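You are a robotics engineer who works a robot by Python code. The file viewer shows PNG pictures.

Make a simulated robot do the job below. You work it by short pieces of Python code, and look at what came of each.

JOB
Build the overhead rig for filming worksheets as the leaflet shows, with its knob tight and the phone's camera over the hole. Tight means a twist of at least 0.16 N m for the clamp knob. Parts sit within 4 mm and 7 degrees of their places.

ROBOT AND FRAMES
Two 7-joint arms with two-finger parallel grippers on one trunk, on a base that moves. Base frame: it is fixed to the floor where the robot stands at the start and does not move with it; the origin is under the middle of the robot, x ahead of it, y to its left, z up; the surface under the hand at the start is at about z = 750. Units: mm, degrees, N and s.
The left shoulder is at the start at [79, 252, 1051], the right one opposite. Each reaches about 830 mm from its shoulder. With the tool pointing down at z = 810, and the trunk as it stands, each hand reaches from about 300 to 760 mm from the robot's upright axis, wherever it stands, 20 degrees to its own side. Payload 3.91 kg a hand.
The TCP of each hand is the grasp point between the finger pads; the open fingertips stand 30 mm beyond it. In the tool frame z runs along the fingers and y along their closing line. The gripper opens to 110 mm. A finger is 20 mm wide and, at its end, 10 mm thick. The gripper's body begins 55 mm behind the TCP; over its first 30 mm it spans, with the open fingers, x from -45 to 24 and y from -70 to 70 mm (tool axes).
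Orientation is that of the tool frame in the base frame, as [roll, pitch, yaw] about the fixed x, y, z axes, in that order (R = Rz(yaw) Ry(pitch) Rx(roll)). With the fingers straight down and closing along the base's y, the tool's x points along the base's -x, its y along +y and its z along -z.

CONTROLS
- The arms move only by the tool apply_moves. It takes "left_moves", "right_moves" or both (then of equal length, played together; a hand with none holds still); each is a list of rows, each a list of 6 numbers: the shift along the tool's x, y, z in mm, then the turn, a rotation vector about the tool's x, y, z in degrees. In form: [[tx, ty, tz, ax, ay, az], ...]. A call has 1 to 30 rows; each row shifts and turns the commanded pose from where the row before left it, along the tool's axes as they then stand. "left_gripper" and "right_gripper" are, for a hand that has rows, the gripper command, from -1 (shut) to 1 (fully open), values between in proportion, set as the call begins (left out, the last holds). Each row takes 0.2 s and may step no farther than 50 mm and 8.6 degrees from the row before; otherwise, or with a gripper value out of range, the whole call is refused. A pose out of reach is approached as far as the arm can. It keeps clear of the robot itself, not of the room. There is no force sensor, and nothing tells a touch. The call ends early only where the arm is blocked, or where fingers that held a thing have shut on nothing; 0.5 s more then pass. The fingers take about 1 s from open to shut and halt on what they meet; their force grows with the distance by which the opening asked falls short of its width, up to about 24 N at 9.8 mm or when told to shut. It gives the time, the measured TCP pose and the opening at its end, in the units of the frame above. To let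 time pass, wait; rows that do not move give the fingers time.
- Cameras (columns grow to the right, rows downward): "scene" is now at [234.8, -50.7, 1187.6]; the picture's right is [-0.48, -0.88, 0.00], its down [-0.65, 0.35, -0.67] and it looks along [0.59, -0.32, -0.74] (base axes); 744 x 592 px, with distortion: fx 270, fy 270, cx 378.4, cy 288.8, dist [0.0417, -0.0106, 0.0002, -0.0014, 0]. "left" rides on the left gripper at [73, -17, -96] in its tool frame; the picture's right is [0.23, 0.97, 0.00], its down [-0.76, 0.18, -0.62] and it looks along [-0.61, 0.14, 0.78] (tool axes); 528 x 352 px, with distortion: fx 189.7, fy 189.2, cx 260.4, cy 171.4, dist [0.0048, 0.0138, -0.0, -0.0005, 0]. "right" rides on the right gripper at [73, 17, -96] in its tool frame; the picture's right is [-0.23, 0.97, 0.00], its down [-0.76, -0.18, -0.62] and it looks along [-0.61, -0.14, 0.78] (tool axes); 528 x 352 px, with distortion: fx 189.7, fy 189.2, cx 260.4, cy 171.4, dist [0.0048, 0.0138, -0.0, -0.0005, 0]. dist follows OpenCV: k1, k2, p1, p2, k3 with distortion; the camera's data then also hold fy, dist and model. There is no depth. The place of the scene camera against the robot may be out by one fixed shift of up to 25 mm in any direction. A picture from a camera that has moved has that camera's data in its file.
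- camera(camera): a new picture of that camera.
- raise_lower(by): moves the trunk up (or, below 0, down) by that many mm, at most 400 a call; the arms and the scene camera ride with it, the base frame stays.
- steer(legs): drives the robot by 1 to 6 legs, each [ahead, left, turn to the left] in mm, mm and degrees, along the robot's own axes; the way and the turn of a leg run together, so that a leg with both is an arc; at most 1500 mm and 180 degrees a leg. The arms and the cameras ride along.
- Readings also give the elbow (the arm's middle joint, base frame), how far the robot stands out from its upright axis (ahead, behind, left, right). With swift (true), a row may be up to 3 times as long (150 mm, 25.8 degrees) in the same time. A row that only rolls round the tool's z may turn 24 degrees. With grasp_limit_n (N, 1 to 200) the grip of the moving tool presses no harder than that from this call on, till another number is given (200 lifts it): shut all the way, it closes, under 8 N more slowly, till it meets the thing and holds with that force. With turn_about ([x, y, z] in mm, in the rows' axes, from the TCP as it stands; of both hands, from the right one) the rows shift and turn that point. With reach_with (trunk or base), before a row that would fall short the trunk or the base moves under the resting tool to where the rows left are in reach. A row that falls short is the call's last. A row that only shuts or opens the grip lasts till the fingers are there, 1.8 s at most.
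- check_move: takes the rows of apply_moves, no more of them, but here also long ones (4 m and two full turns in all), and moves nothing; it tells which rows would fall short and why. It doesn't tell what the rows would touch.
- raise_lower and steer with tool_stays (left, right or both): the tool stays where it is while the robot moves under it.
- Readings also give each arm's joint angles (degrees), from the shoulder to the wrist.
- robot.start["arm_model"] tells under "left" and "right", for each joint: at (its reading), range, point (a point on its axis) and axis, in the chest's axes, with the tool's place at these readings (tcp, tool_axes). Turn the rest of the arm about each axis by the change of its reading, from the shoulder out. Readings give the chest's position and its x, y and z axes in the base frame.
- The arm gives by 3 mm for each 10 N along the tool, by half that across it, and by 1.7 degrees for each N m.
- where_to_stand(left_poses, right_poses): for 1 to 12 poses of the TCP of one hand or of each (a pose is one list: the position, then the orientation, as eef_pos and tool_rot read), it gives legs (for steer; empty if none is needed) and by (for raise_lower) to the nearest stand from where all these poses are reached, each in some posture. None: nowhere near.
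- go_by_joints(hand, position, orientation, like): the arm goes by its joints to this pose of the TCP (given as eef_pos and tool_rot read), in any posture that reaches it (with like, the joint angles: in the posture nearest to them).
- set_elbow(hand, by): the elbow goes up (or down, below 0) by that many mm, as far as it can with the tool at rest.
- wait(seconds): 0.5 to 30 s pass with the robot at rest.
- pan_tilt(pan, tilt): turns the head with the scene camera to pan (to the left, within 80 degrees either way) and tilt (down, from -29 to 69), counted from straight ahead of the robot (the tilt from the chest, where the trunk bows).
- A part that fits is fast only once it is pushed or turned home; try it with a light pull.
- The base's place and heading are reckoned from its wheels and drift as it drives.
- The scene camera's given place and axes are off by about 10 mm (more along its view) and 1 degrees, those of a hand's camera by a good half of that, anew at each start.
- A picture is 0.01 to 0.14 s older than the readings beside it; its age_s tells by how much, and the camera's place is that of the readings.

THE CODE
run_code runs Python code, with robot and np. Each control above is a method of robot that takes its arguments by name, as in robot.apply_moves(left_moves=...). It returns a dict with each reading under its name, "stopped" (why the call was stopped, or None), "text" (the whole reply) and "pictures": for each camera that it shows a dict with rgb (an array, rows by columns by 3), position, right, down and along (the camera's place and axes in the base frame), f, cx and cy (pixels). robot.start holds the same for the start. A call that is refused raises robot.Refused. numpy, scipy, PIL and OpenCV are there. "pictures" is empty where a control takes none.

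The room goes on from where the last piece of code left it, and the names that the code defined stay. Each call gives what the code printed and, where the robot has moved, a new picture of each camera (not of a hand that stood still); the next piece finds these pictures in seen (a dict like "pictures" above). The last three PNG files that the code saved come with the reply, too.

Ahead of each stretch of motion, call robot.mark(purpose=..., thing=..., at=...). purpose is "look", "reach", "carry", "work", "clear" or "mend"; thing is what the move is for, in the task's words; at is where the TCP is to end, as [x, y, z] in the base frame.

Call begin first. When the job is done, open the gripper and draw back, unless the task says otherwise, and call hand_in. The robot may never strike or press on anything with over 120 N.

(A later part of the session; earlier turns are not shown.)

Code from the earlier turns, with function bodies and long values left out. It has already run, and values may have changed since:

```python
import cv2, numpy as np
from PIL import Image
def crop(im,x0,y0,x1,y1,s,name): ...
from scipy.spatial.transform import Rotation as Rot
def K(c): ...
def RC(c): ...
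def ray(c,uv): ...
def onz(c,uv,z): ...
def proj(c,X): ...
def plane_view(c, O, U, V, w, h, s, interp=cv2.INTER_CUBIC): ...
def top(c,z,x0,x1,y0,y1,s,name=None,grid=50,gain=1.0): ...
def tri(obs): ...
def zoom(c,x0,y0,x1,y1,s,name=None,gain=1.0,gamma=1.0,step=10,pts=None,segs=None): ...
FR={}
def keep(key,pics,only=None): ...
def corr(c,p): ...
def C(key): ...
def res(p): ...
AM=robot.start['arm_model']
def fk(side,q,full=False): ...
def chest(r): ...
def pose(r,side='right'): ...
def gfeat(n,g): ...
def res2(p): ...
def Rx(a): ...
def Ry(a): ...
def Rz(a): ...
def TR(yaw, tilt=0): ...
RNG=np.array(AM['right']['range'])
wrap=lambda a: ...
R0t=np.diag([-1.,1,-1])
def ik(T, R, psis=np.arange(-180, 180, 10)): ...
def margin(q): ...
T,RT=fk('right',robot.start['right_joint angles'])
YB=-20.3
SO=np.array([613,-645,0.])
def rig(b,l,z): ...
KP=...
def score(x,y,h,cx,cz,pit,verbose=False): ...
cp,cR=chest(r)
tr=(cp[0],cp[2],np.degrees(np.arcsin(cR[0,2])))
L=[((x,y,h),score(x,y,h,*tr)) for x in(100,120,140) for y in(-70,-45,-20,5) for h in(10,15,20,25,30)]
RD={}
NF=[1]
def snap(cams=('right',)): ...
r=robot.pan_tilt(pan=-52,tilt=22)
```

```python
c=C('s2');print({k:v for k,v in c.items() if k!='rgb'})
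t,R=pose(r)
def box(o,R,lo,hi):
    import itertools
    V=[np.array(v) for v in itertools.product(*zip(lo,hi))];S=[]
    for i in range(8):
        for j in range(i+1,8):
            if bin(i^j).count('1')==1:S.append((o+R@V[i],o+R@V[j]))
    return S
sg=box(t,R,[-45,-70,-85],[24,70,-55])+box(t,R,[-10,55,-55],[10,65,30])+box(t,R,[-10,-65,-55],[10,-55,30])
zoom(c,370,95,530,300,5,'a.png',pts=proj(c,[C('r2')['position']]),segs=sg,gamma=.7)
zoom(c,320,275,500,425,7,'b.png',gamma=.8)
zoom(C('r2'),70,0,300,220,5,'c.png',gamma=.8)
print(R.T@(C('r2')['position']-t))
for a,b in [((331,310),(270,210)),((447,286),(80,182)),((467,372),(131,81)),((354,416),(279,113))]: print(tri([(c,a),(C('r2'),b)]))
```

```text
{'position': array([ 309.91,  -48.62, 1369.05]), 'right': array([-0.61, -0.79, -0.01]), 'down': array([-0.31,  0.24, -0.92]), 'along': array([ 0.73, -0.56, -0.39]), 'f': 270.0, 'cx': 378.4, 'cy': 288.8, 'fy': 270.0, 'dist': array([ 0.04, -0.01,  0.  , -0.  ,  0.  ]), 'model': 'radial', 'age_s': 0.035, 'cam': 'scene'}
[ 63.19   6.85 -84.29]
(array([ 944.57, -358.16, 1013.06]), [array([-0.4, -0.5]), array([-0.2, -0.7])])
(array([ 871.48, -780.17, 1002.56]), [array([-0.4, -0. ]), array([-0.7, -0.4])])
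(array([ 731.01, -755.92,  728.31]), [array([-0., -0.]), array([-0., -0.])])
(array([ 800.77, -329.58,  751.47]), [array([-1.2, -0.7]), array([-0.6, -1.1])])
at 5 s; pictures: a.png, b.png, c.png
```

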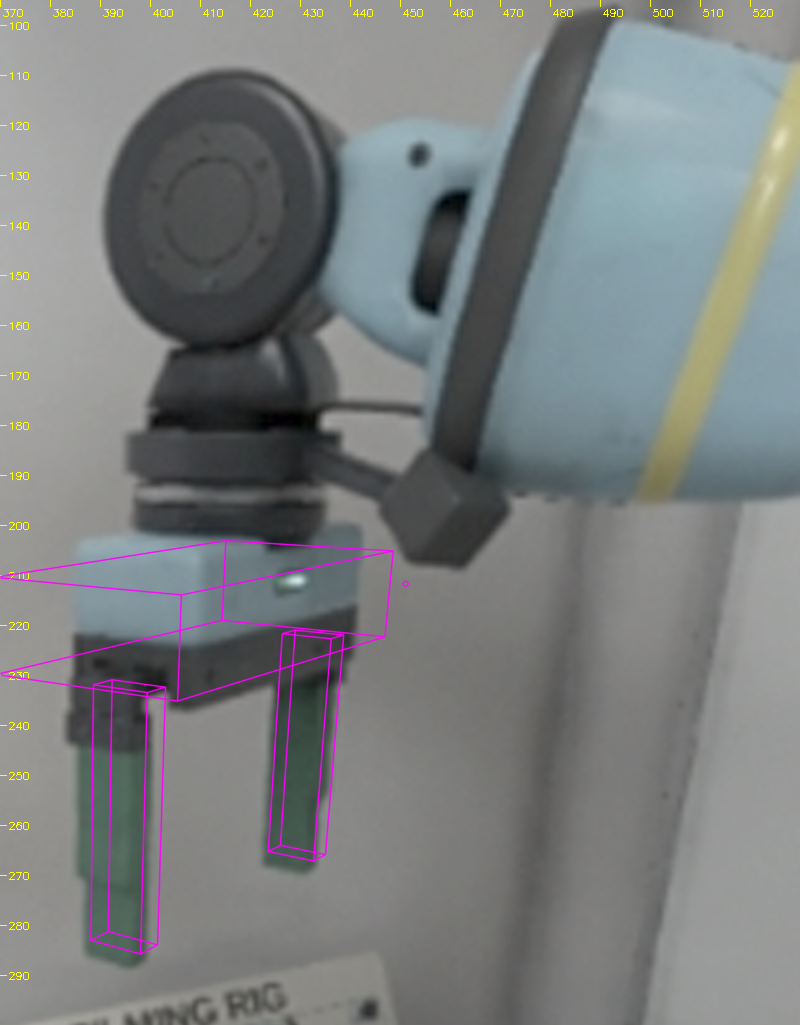

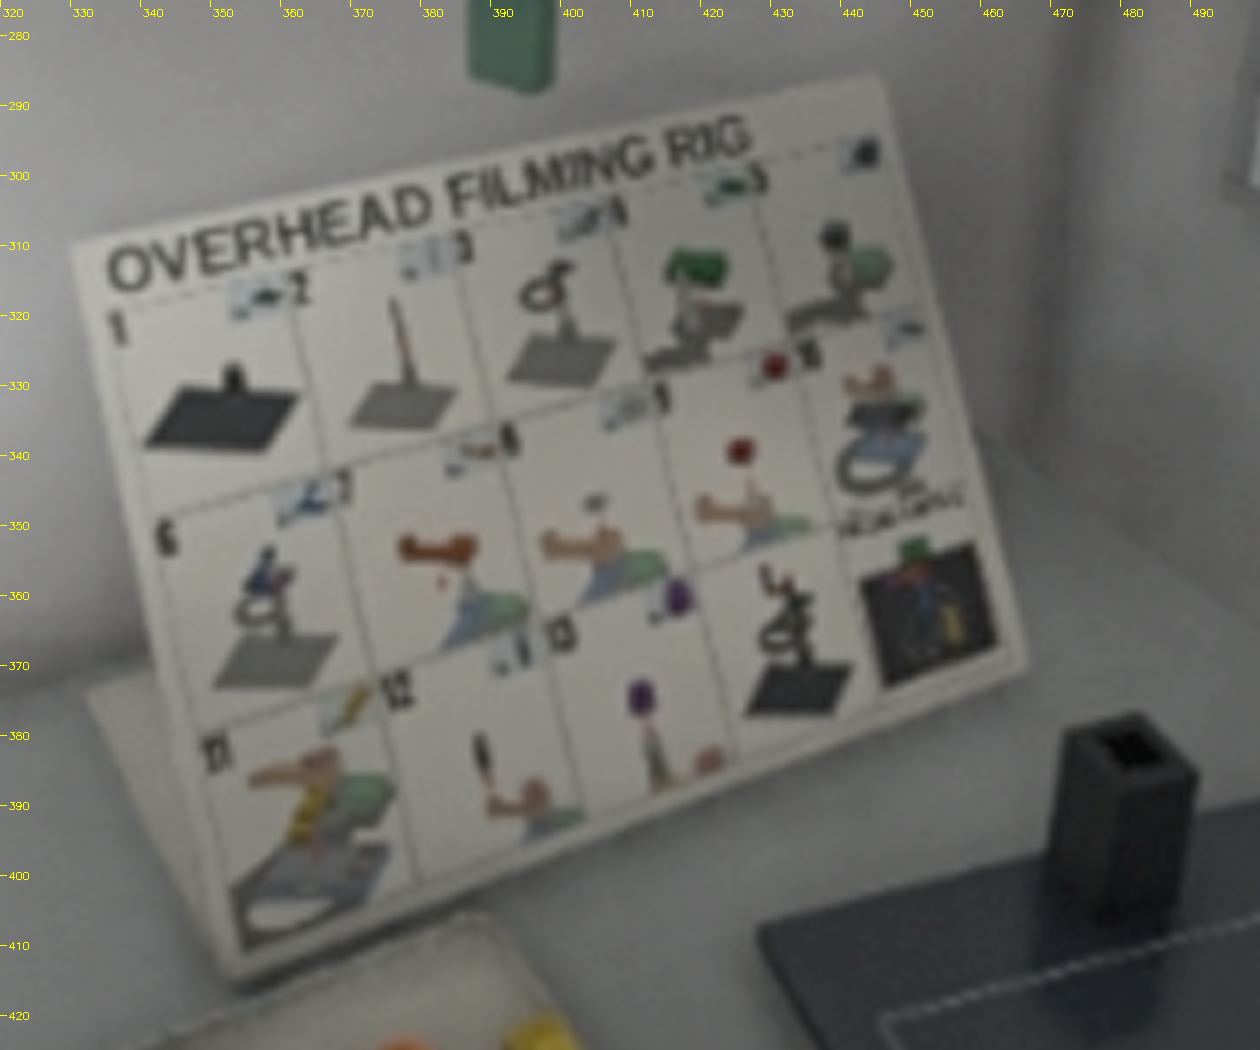

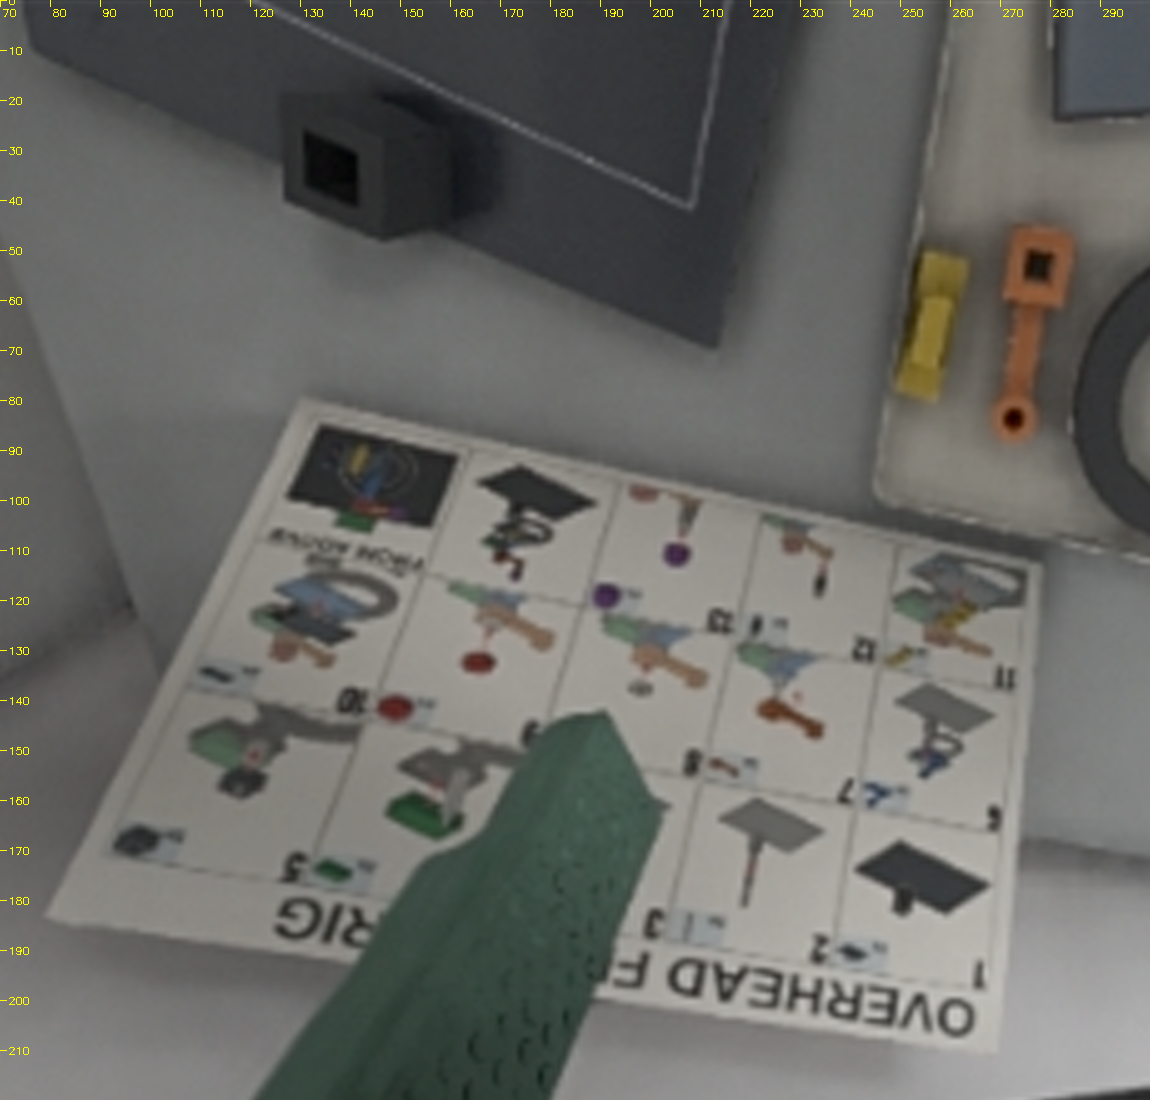

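```python
print([FR[k]['position'] for k in['l0','l1','l2','r0','r1','r2']])
def iks(T,R,psis=np.arange(0,181,15),flip=True):
    cp,cR=chest(r);o=[]
    for q,ps,e in ik(cR.T@(np.array(T)-cp),cR.T@R,psis):
        if margin(q)>-5 and (flip is None or (q[5]>0)==flip): o.append((q,ps,cp+cR@e))
    return o
def show(T,R,**k):
    for q,ps,e in iks(T,R,**k): print('  ',q.round(),ps,e.round(),round(margin(q)))
Rl=TR(-18,82);Tl=np.array([640,-520,962])-Rl@np.array([63,7,-84]);print(Tl)
def virt(T,R):
    c=C('r2');t0,R0=pose(RD[2]);d=dict(c);d['position']=T+R@R0.T@(c['position']-t0)
    d['right'],d['down'],d['along']=(R@R0.T@RC(c)).T;return d
LC=np.array([(800,-330,750),(722,-748,750),(945,-358,1012),(868,-775,1010)])
print(proj(virt(Tl,Rl),LC));show(Tl,Rl,flip=None)
for n in ['colpick','colhi','collo','ringpick','hi','lo']:
    g,R=KP[n];print(n);show(np.array(g)-20*R[:,2],R,psis=np.arange(0,181,30))
```

```text
[array([ 401.7,  -60.2, 1199.9]), array([ 403. ,  -58.4, 1318.5]), array([ 541.1,   25.1, 1319. ]), array([ 321.8, -461.8, 1207.7]), array([ 322.8, -462.2, 1326.5]), array([ 566.3, -383.7, 1328.1])]
[ 712.94 -536.34  887.92]
[[  122.94   258.37]
 [  457.42   169.45]
 [  -95.48   -51.15]
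 [-1000.   -1000.  ]]
   [ 15.  15.  43. 103.  27. -25. 170.] 0 [ 258. -354.  855.] 2
   [  15.   15.   43.  103. -153.   25.  -10.] 0 [ 258. -354.  855.] 11
   [   8.   23.   35.  103.    9.  -21. -161.] 15 [ 236. -406.  877.] 11
   [   1.   33.   28.  103.  -14.  -22. -127.] 30 [ 226. -455.  911.] 41
   [  1.  33.  28. 103. 166.  22.  53.] 30 [ 226. -455.  911.] -2
   [ -5.  43.  22. 103. -31. -26. -99.] 45 [ 229. -499.  952.] 41
   [ -5.  43.  22. 103. 149.  26.  81.] 45 [ 229. -499.  952.] 15
   [-11.  54.  17. 103. -39. -34. -79.] 60 [ 243. -535.  999.] 41
   [-11.  54.  17. 103. 141.  34. 101.] 60 [ 243. -535.  999.] 23
   [-16.  65.  11. 103. -43. -42. -64.] 75 [ 268. -559. 1048.] 41
   [-16.  65.  11. 103. 137.  42. 116.] 75 [ 268. -559. 1048.] 27
   [-21.  76.   7. 103. -43. -50. -51.] 90 [ 303. -571. 1096.] 41
   [-21.  76.   7. 103. 137.  50. 129.] 90 [ 303. -571. 1096.] 27
   [-28.  87.   3. 103. -40. -58. -40.] 105 [ 344. -569. 1140.] 38
   [-28.  87.   3. 103. 140.  58. 140.] 105 [ 344. -569. 1140.] 24
   [-30.  99.  -4. 103. -37. -65. -29.] 120 [ 390. -554. 1176.] 36
   [-30.  99.  -4. 103. 143.  65. 151.] 120 [ 390. -554. 1176.] 21
   [-36. 110.  -9. 103. -32. -72. -19.] 135 [ 436. -526. 1203.] 30
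   [-36. 110.  -9. 103. 148.  72. 161.] 135 [ 436. -526. 1203.] 11
   [-41. 121. -14. 103. -26. -78.  -8.] 150 [ 481. -489. 1218.] 25
   [-41. 121. -14. 103. 154.  78. 172.] 150 [ 481. -489. 1218.] 0
   [-47. 132. -19. 103. -19. -83.   4.] 165 [ 520. -443. 1220.] 15
   [ -47.  132.  -19.  103.  161.   83. -176.] 165 [ 520. -443. 1220.] -4
   [-52. 142. -25. 103. -11. -86.  16.] 180 [ 552. -392. 1210.] 5
   [ -52.  142.  -25.  103.  169.   86. -164.] 180 [ 552. -392. 1210.] -5
colpick
   [  28.   20.  -30.  124. -151.  100.  159.] 30 [ 329. -329.  857.] 13
   [  81.   45.  -94.  124. -131.   64. -159.] 90 [ 514. -404. 1034.] 13
   [ 112.   36. -131.  124. -131.   43. -137.] 120 [ 571. -346. 1147.] 16
   [ -68.  144.   49.  124. -131.   43. -137.] 120 [ 571. -346. 1147.] -2
colhi
   [   8.   20.   68.  114. -133.   54.  -18.] 0 [ 220. -400.  876.] 30
   [ -16.   30.   60.  114. -137.   36.    8.] 30 [ 144. -475.  951.] 27
   [ 164.  150. -120.  114. -137.   36.    8.] 30 [ 144. -475.  951.] -3
   [ -42.   43.   58.  114. -165.   22.   56.] 60 [ 122. -537. 1063.] -1
   [ 138.  137. -122.  114. -165.   22.   56.] 60 [ 122. -537. 1063.] -1
   [ 105.  125. -115.  114.  149.   26.  122.] 90 [ 161. -571. 1183.] 15
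   [ 60. 119. -94. 114. 134.  43. 158.] 120 [ 250. -566. 1278.] 14
   [ 157.   47.  121.  114.  143.   79. -158.] 180 [ 476. -459. 1306.] 13
   [ -23.  133.  -59.  114.  143.   79. -158.] 180 [ 476. -459. 1306.] 14
collo
   [   7.   14.   64.  105. -129.   42.  -29.] 0 [ 206. -372.  865.] 35
   [ -14.   26.   52.  105. -138.   24.    2.] 30 [ 143. -453.  931.] 26
   [-34.  42.  44. 105. 168.  16.  77.] 60 [ 134. -527. 1028.] -4
   [ 146.  138. -136.  105.  168.   16.   77.] 60 [ 134. -527. 1028.] -4
   [-59.  59.  44. 105. 132.  30. 134.] 90 [ 182. -573. 1129.] 7
   [ 121.  121. -136.  105.  132.   30.  134.] 90 [ 182. -573. 1129.] 11
   [  74.  107. -112.  105.  129.   49.  159.] 120 [ 275. -581. 1209.] 13
   [ 138.   55.  138.  105.  148.   82. -162.] 180 [ 487. -481. 1227.] 9
   [ -42.  125.  -42.  105.  148.   82. -162.] 180 [ 487. -481. 1227.] 10
ringpick
   [  44.    9.    9.   86. -145.   99.  -69.] 0 [ 409. -269.  878.] 16
   [  45.   29.  -14.   86. -123.   84.  -54.] 30 [ 425. -364.  910.] 31
   [  57.   46.  -44.   86. -104.   65.  -45.] 60 [ 459. -428.  980.] 50
   [ 85.  54. -88.  86. -84.  44. -43.] 90 [ 504. -444. 1070.] 58
   [ 114.   47. -134.   86.  -50.   24.  -58.] 120 [ 546. -408. 1155.] 13
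   [-66. 133.  46.  86. -50.  24. -58.] 120 [ 546. -408. 1155.] 0
   [ -53.  150.   15.   86.   26.   19. -116.] 150 [ 574. -330. 1212.] -3
hi
   [  24.   55.   61.  102. -138.  116.   -0.] 0 [ 343. -521. 1001.] -1
   [ -16.   63.   76.  102. -115.   96.   14.] 30 [ 260. -568. 1072.] 19
   [ 164.  117. -104.  102. -115.   96.   14.] 30 [ 260. -568. 1072.] 6
   [-67.  64. 102. 102. -98.  73.  21.] 60 [ 214. -581. 1180.] -1
   [113. 116. -78. 102. -98.  73.  21.] 60 [ 214. -581. 1180.] 31
   [ 71. 125. -61. 102. -80.  49.  21.] 90 [ 215. -558. 1296.] 22
   [ 41. 136. -59. 102. -48.  28.   4.] 120 [ 265. -503. 1389.] 11
   [ 16. 147. -63. 102.  24.  22. -55.] 150 [ 349. -433. 1434.] 0
   [172.  24. 108. 102.  70.  40. -87.] 180 [ 445. -366. 1419.] -2
lo
   [  20.   40.   61.  102. -145.  103.   -7.] 0 [ 312. -474.  932.] 12
   [  -8.   51.   61.  102. -126.   86.   10.] 30 [ 239. -537. 1002.] 29
   [ 172.  129. -119.  102. -126.   86.   10.] 30 [ 239. -537. 1002.] -2
   [ -45.   60.   71.  102. -111.   65.   22.] 60 [ 208. -575. 1111.] 21
   [ 135.  120. -109.  102. -111.   65.   22.] 60 [ 208. -575. 1111.] 27
   [ 87. 117. -85. 102. -97.  41.  29.] 90 [ 227. -578. 1228.] 30
   [ 42. 122. -66. 102. -78.  17.  27.] 120 [ 290. -545. 1324.] 25
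   [  9. 133. -60. 102.  60.  10. -95.] 150 [ 382. -485. 1371.] 14
   [ 163.   36.  118.  102.   93.   34. -110.] 180 [ 476. -414. 1358.] 7
   [ -17.  144.  -62.  102.   93.   34. -110.] 180 [ 476. -414. 1358.] 3
at 5 s; pictures: none, as the robot has not moved
```

```python
from scipy.spatial.transform import Slerp
eul=lambda R:Rot.from_matrix(R).as_euler('xyz',degrees=True).tolist()
rv=lambda R:np.degrees(Rot.from_matrix(R).as_rotvec())
CMD=list(pose(r))
def Q(): return np.array(r['right_joint angles'])
def rows_to(wps,v=45,w=8,start=None):
    T,R=start or CMD;rows=[]
    for wp in wps:
        T2,R2=np.array(wp[0],float),wp[1];vv=wp[2] if len(wp)>2 else v
        n=int(max(1,np.ceil(np.linalg.norm(T2-T)/vv-1e-6),np.ceil(np.linalg.norm(rv(R.T@R2))/w-1e-6)))
        a=rv(R.T@R2)/n;d=(T2-T)/n
        for i in range(n):
            rows.append([*(R.T@d),*a]);R=R@Rot.from_rotvec(np.radians(a)).as_matrix();T=T+d
    return [[float(x) for x in row] for row in rows],(T,R)
def stat():
    t,R=pose(r);print('t',r['time'],'stop',r['stopped'],'| tcp',t,'err',t-CMD[0],'rot err',rv(R@CMD[1].T),'gap',r['right_finger_gap'],'\n   q',Q(),'elbow',r['right_elbow'],'chest',r['chest position'])
def go(wps,grip=None,v=45,w=8,pre=0,post=0,**kw):
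    global r
    rows,end=rows_to(wps,v,w);rows=[[0.]*6]*pre+rows+[[0.]*6]*post
    for i in range(0,len(rows),30):
        a=dict(kw)
        if grip is not None and i==0:a['right_gripper']=float(np.clip(grip/55-1,-1,1))
        r=robot.apply_moves(right_moves=rows[i:i+30],**a)
        if r['stopped']: print('STOPPED',r['text']);CMD[:]=pose(r);return False
    CMD[:]=end;stat();return True
def chk(wps,start=None):
    rows,_=rows_to(([start] if start else [])+list(wps),v=400,w=60);t=robot.check_move(right_moves=rows)['text'];print(t);return t.startswith('every')
def jgo(T,R,like):
    global r
    r=robot.go_by_joints(hand='right',position=[float(x) for x in T],orientation=eul(R),like=[float(x) for x in like]);CMD[:]=[np.array(T,float),R];stat()
def jpath(q1,n=9):
    cp,cR=chest(r)
    for q in np.linspace(Q(),q1,n):
        T,R,p,a=fk('right',q,True);print('  tip',(cp+cR@(T+30*R[:,2])).round(),'z',(cR@R[:,2]),'x',(cR@R[:,0]),'wrist',(cp+cR@p[5]).round(),'elbow',(cp+cR@p[3]).round())
def mark(p,th,at): robot.mark(purpose=p,thing=th,at=[float(round(x)) for x in at])
CM={}
def snap(cams=('right',)):
    NF[0]+=1;k=NF[0]
    for cn in cams: keep(k,robot.camera(camera=cn)['pictures'])
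    RD[k]={a:b for a,b in r.items() if a!='pictures'};CM[k]=(CMD[0].copy(),CMD[1].copy());print('frame',k);return k
LO=np.array([800,-330,750.]);LA=np.array([-.184,-.983,0]);LS=np.array([.483,-.09,.87])
Rl=TR(-33,72);Tl=np.array([660,-600,975])-Rl@np.array([63,7,-84]);print(Tl)
print(proj(virt(Tl,Rl),[LO+a*LA+s_*LS for a in(250,420) for s_ in(0,180,260)]))
Rl2=TR(-15,72);Tl2=np.array([695,-405,945])-Rl2@np.array([63,7,-84]);print(Tl2)
print(proj(virt(Tl2,Rl2),[LO+a*LA+s_*LS for a in(0,170) for s_ in(0,180,260)]))
show(Tl,Rl,flip=False);print();show(Tl2,Rl2,flip=False)
q1=iks(Tl,Rl,psis=[45],flip=False)[0][0];jpath(q1)
```

```text
[ 714.49 -627.04  889.13]
[[ 240.07  233.63]
 [ 137.95   86.56]
 [  29.9   -61.46]
 [ 356.3   166.86]
 [ 319.09   -2.54]
 [ 289.47 -174.03]]
[ 755.17 -413.88  859.13]
[[  208.76   215.98]
 [  112.77    30.63]
 [  -28.01  -212.16]
 [  357.93   181.35]
 [  351.21   -57.68]
 [-1000.   -1000.  ]]
   [  21.   23.   45.   96.    8.  -38. -169.] 0 [ 298. -389.  872.] 3
   [  13.   30.   38.   96.    2.  -37. -150.] 15 [ 274. -435.  895.] 22
   [   5.   39.   32.   96.   -3.  -37. -131.] 30 [ 259. -478.  929.] 41
   [  -2.   49.   27.   96.   -9.  -38. -113.] 45 [ 256. -516.  970.] 48
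   [ -9.  58.  22.  96. -13. -41. -95.] 60 [ 263. -545. 1018.] 48
   [-18.  68.  19.  96. -16. -43. -78.] 75 [ 281. -565. 1068.] 48
   [-30.  79.  20.  96. -17. -47. -62.] 90 [ 308. -574. 1116.] 36
   [  83.   93. -103.   96.  -17.  -50.  -48.] 105 [ 343. -571. 1160.] 44
   [-10. 100. -22.  96. -16. -53. -34.] 120 [ 384. -556. 1197.] 47
   [-24. 110. -19.  96. -14. -56. -20.] 135 [ 426. -530. 1224.] 37
   [-32. 120. -21.  96. -12. -59.  -7.] 150 [ 468. -495. 1239.] 27
   [-40. 130. -26.  96.  -9. -61.   6.] 165 [ 507. -454. 1242.] 17
   [133.  40. 149.  96.  -5. -63.  19.] 180 [ 540. -409. 1231.] -2
   [-47. 140. -31.  96.  -5. -63.  19.] 180 [ 540. -409. 1231.] 7

   [  21.   11.   26.  106.    1.  -37. -169.] 0 [ 284. -319.  847.] 3
   [  16.   22.   18.  106.   -7.  -38. -149.] 15 [ 277. -378.  865.] 23
   [  13.   33.   10.  106.  -14.  -40. -130.] 30 [ 280. -432.  894.] 38
   [  11.   44.    1.  106.  -19.  -44. -112.] 45 [ 294. -479.  933.] 38
   [ 13.  56.  -9. 106. -21. -48. -95.] 60 [ 316. -514.  979.] 38
   [ 20.  67. -25. 106. -23. -53. -81.] 75 [ 347. -536. 1028.] 38
   [ 43.  76. -57. 106. -22. -58. -67.] 90 [ 383. -542. 1078.] 38
   [  93.   77. -115.  106.  -20.  -62.  -53.] 105 [ 423. -533. 1125.] 32
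   [ 121.   68. -152.  106.  -18.  -66.  -40.] 120 [ 463. -508. 1166.] -5
   [-59. 112.  28. 106. -18. -66. -40.] 120 [ 463. -508. 1166.] 7
   [-50. 122.  11. 106. -14. -70. -27.] 135 [ 501. -471. 1197.] 16
   [-48. 134.   0. 106. -10. -72. -14.] 150 [ 534. -423. 1218.] 13
   [-49. 145.  -9. 106.  -5. -74.  -2.] 165 [ 560. -367. 1226.] 2
  tip [ 640. -381. 1201.] z [-0.  0. -1.] x [-0.97 -0.25  0.  ] wrist [ 641. -382. 1421.] elbow [ 369. -509. 1348.]
  tip [ 693. -429. 1155.] z [ 0.18 -0.04 -0.98] x [-0.88 -0.46 -0.14] wrist [ 654. -419. 1371.] elbow [ 375. -532. 1300.]
  tip [ 736. -477. 1110.] z [ 0.34 -0.11 -0.93] x [-0.73 -0.66 -0.19] wrist [ 661. -452. 1315.] elbow [ 376. -550. 1250.]
  tip [ 767. -524. 1068.] z [ 0.48 -0.2  -0.86] x [-0.55 -0.82 -0.12] wrist [ 662. -480. 1256.] elbow [ 370. -561. 1198.]
  tip [ 785. -566. 1027.] z [ 0.59 -0.29 -0.76] x [-0.38 -0.92  0.06] wrist [ 656. -503. 1194.] elbow [ 357. -565. 1147.]
  tip [ 790. -602.  989.] z [ 0.67 -0.38 -0.64] x [-0.21 -0.92  0.32] wrist [ 643. -519. 1130.] elbow [ 339. -563. 1097.]
  tip [ 782. -628.  953.] z [ 0.72 -0.45 -0.52] x [-0.05 -0.79  0.61] wrist [ 622. -529. 1068.] elbow [ 315. -554. 1050.]
  tip [ 764. -642.  917.] z [ 0.77 -0.5  -0.41] x [ 0.1  -0.53  0.84] wrist [ 596. -532. 1006.] elbow [ 287. -538. 1008.]
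  tip [ 739. -642.  880.] z [ 0.8  -0.52 -0.31] x [ 0.26 -0.17  0.95] wrist [ 563. -528.  948.] elbow [ 256. -515.  970.]
at 5 s; pictures: none, as the robot has not moved
```

```python
Rl=TR(-30,76);Tl=np.array([650,-592,975])-Rl@np.array([63,7,-84])
q1=iks(Tl,Rl,psis=[45],flip=False)[0][0]
mark('look','leaflet',Tl);jgo(Tl,Rl,q1);k=snap(('right','scene'))
def leaf(c,a0,a1,s0,s1,s,name):
    im=plane_view(c,LO+a0*LA+s1*LS,LA,-LS,a1-a0,s1-s0,s);im=(np.clip(im/255*1.15,0,1)**.8*255).astype(np.uint8);Image.fromarray(im).save(name)
leaf(C(f'r{k}'),120,440,-10,290,4,'a.png')
```

```text
t 9.5 stop None | tcp [ 710.9 -618.3  893.3] err [ 0.01  0.77 -0.25] rot err [-0.2  -0.    0.02] gap 109.8 
   q [  -5.1   48.    26.8   97.   -16.5  -33.9 -105.7] elbow [243.9, -519.3, 975.9] chest [170.2, -10.1, 1180.2]
frame 3
at 9 s; pictures: scene, right, a.png
```

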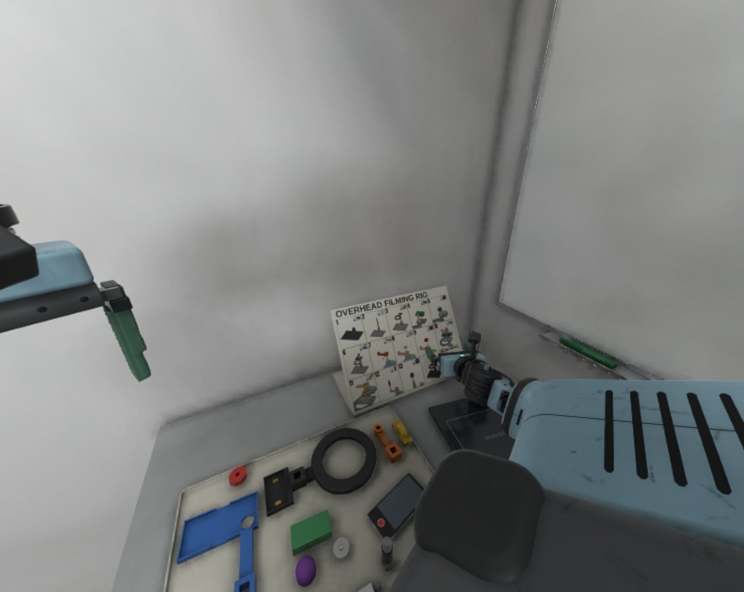

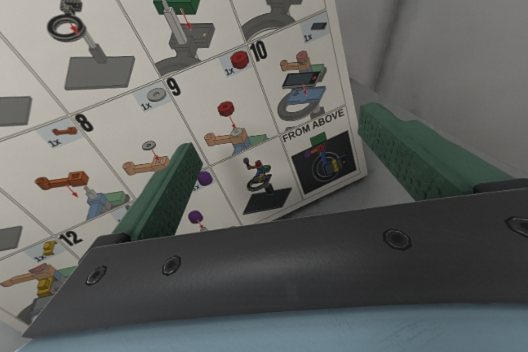

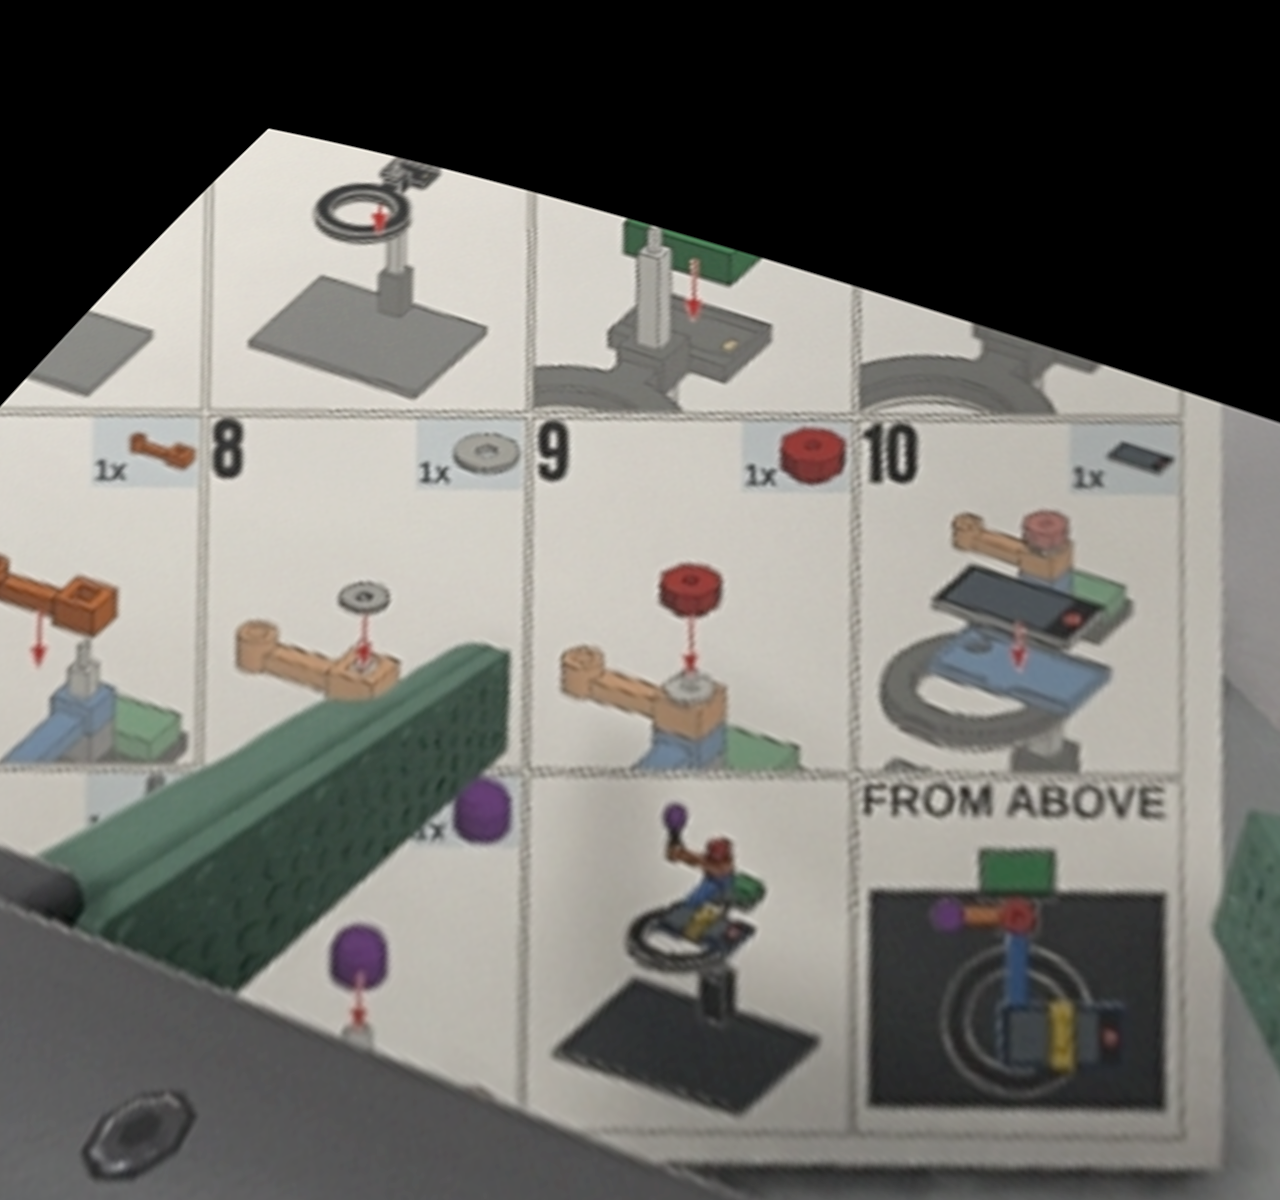

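```python
leaf(C('r3'),245,425,0,190,7,'b.png')
Rl2=TR(-15,70);Tl2=np.array([695,-385,935])-Rl2@np.array([63,7,-84]);print(Tl2)
print(proj(virt(Tl2,Rl2),[LO+a*LA+s_*LS for a in(0,90,170) for s_ in(0,100)]))
if chk([(Tl2,Rl2)]):
    mark('look','leaflet',Tl2);go([(Tl2,Rl2)]);k=snap(('right','scene'))
    leaf(C(f'r{k}'),0,260,0,190,5.5,'a.png')
```

```text
[ 752.24 -393.09  847.07]
[[220.48 199.7 ]
 [178.73 111.67]
 [299.53 180.61]
 [279.33  81.58]
 [376.49 162.08]
 [380.53  50.36]]
every row is in reach
t 11.2 stop None | tcp [ 753.3 -393.4  849.3] err [ 1.06 -0.31  2.23] rot err [-0.29 -0.03 -0.35] gap 109.8 
   q [  13.2   42.6   -1.5  107.4  -18.9  -47.4 -112.9] elbow [297.0, -468.9, 923.0] chest [170.2, -10.3, 1179.8]
frame 4
at 11 s; pictures: scene, right, b.png, a.png
```

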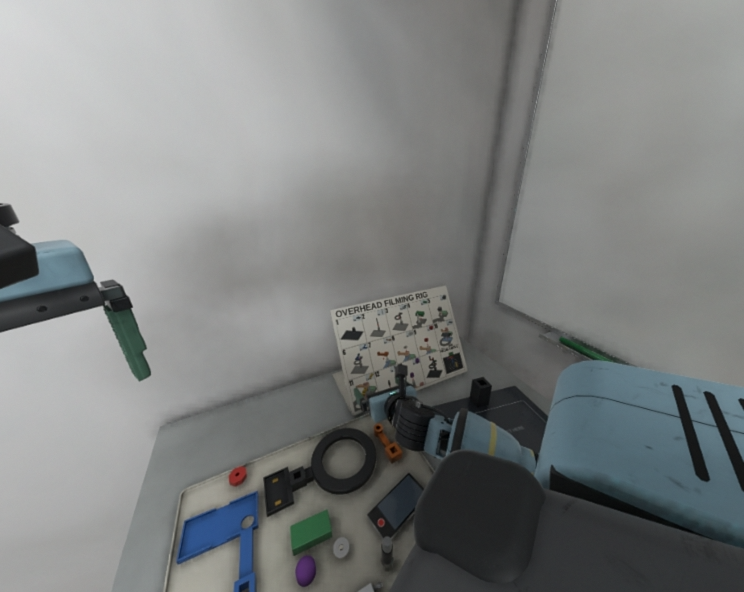

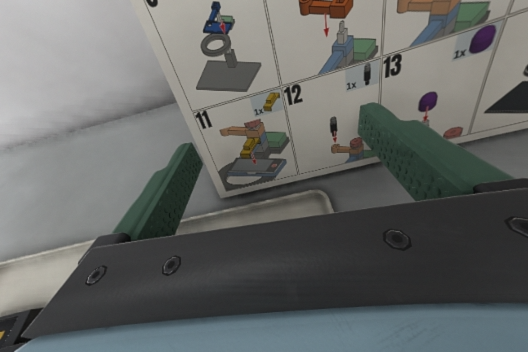

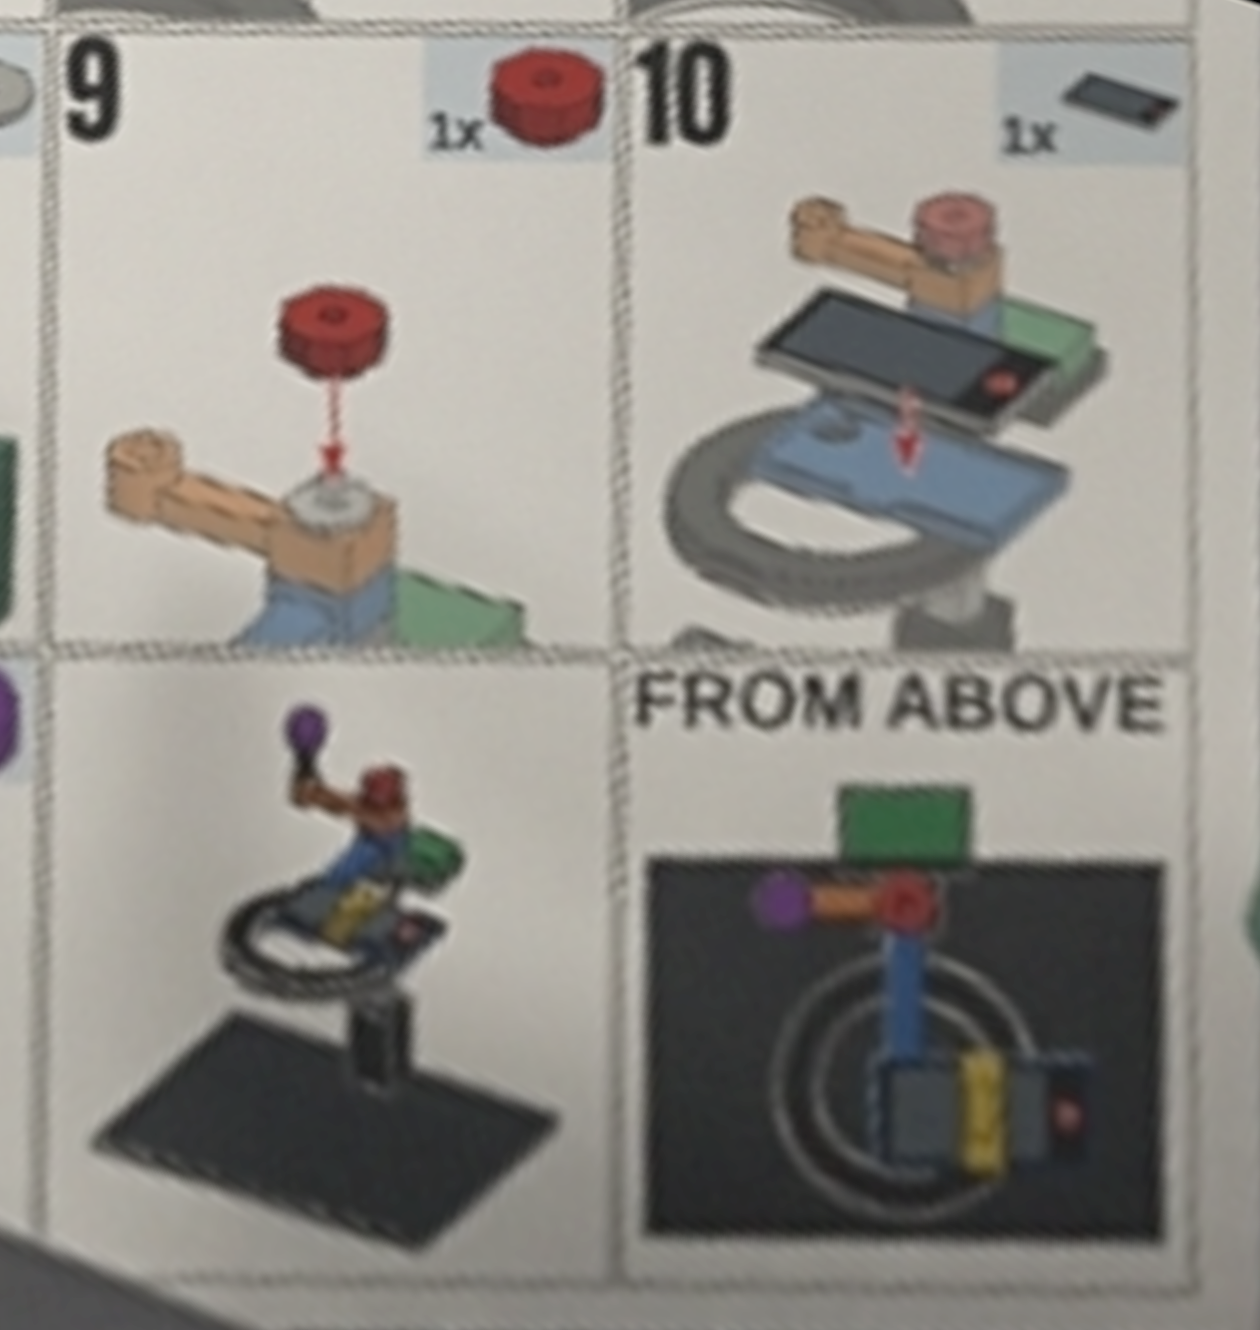

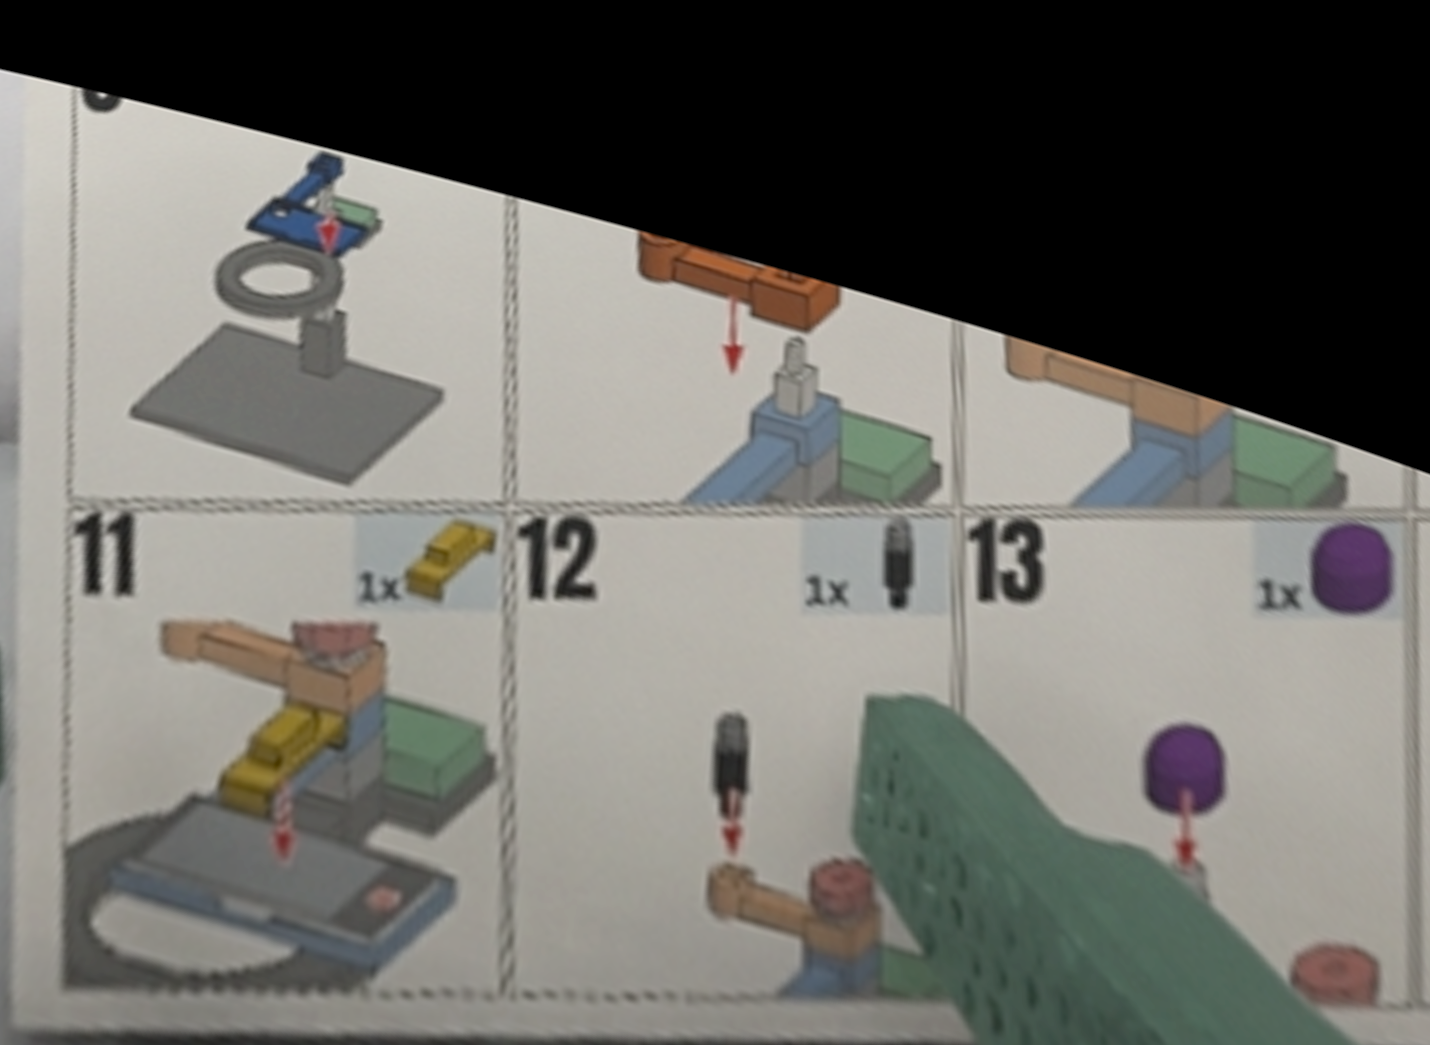

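```python
Rm=TR(-55,28);Tm=np.array([600,-235,895.])
Rg=TR(-102.5,-18);Tg=np.array([519,-39,770.])-20*Rg[:,2]
if chk([(Tm,Rm),(Tg+[0,0,70],Rg),(Tg,Rg)]):
    mark('reach','post',Tg);go([(Tm,Rm)],grip=50);k=snap(('right','scene','left'))
    zoom(C(f'r{k}'),0,0,528,260,3,'a.png',step=20,gamma=.8)
```

```text
every row is in reach
t 16.4 stop None | tcp [ 599.9 -234.6  894.8] err [-0.1  0.4 -0.2] rot err [ 0.1  -0.14  0.09] gap 50.6 
   q [  99.7   58.9  -97.   129.8   55.4 -102.7  -38.1] elbow [507.5, -460.4, 1122.8] chest [171.2, -11.0, 1180.0]
frame 5
at 16 s; pictures: scene, right, a.png
```

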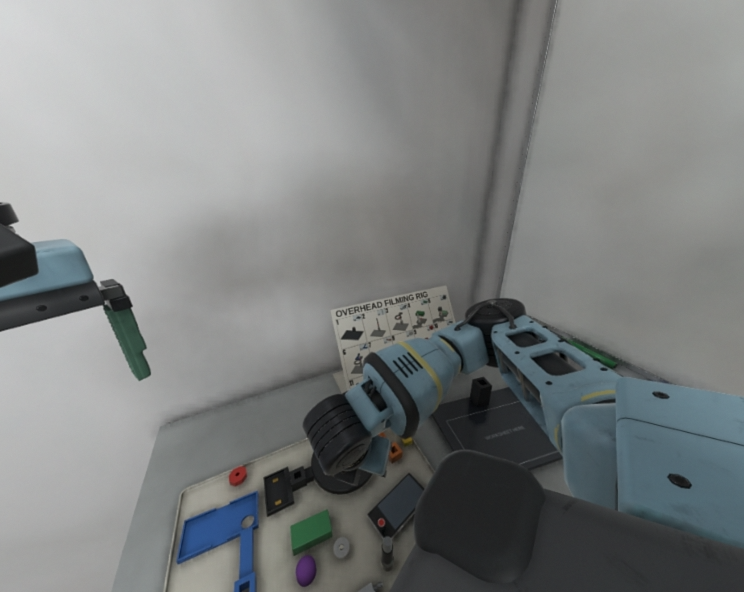

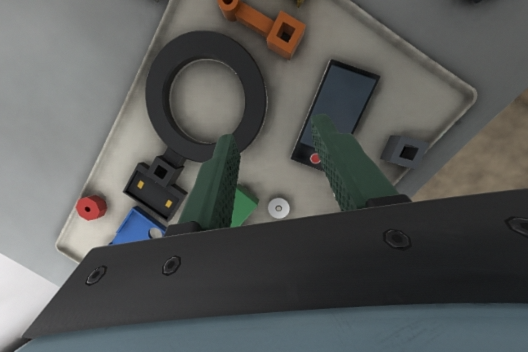

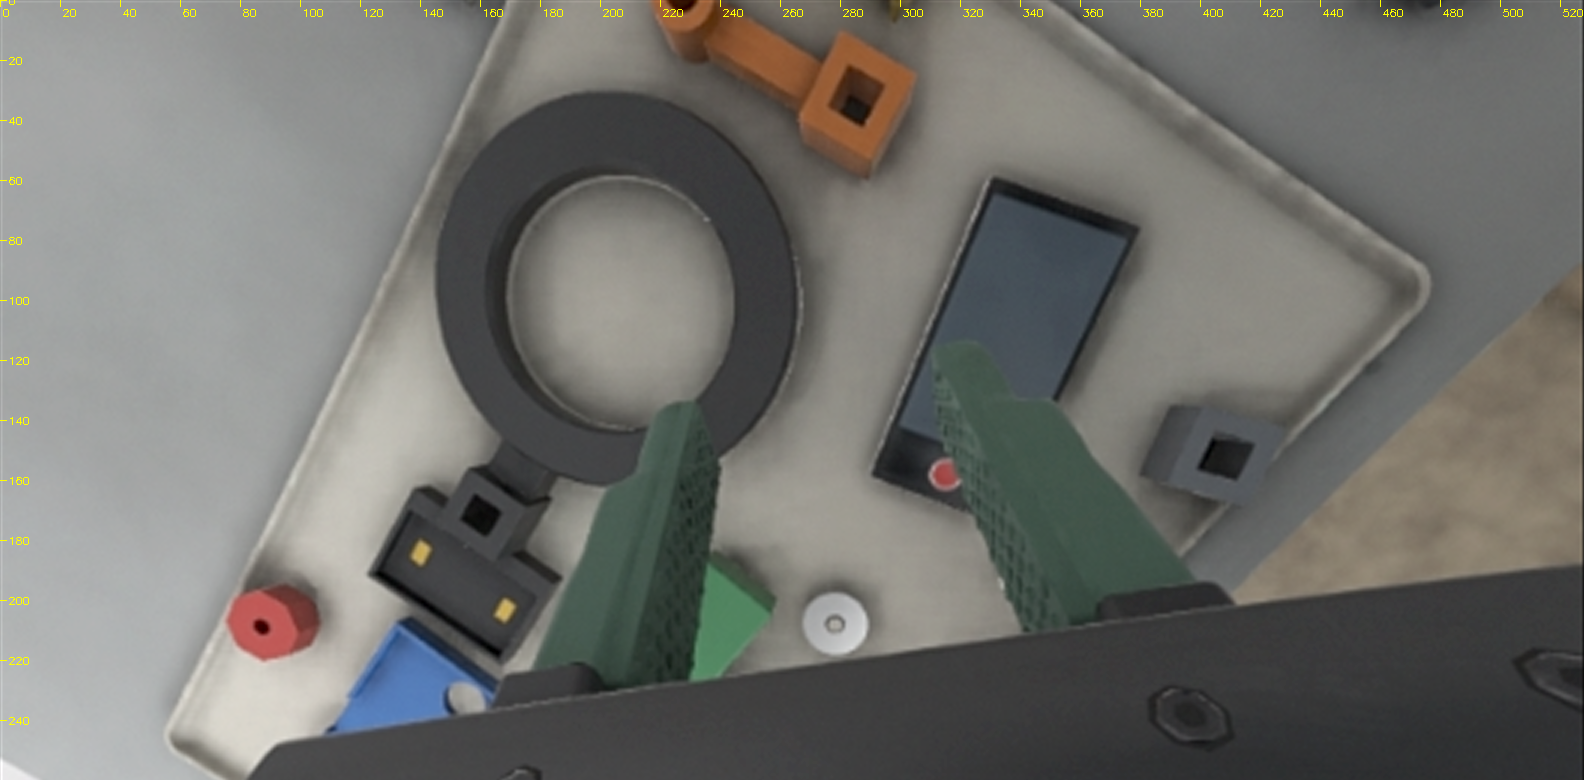

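```python
go([(Tg-70*Rg[:,2],Rg)]);k=snap(('right','scene','left'))
zoom(C(f'r{k}'),0,0,528,260,3,'a.png',step=20,gamma=.8);
```

```text
t 18.7 stop None | tcp [514.2 -66.4 853.9] err [ 1.22 -0.25 -1.7 ] rot err [0.12 0.07 0.03] gap 50.6 
   q [ 81.   51.  -83.9 133.2  56.6 -72.6  19.3] elbow [504.1, -430.7, 1051.3] chest [171.2, -10.9, 1180.5]
frame 6
at 19 s; pictures: scene, right, a.png
```

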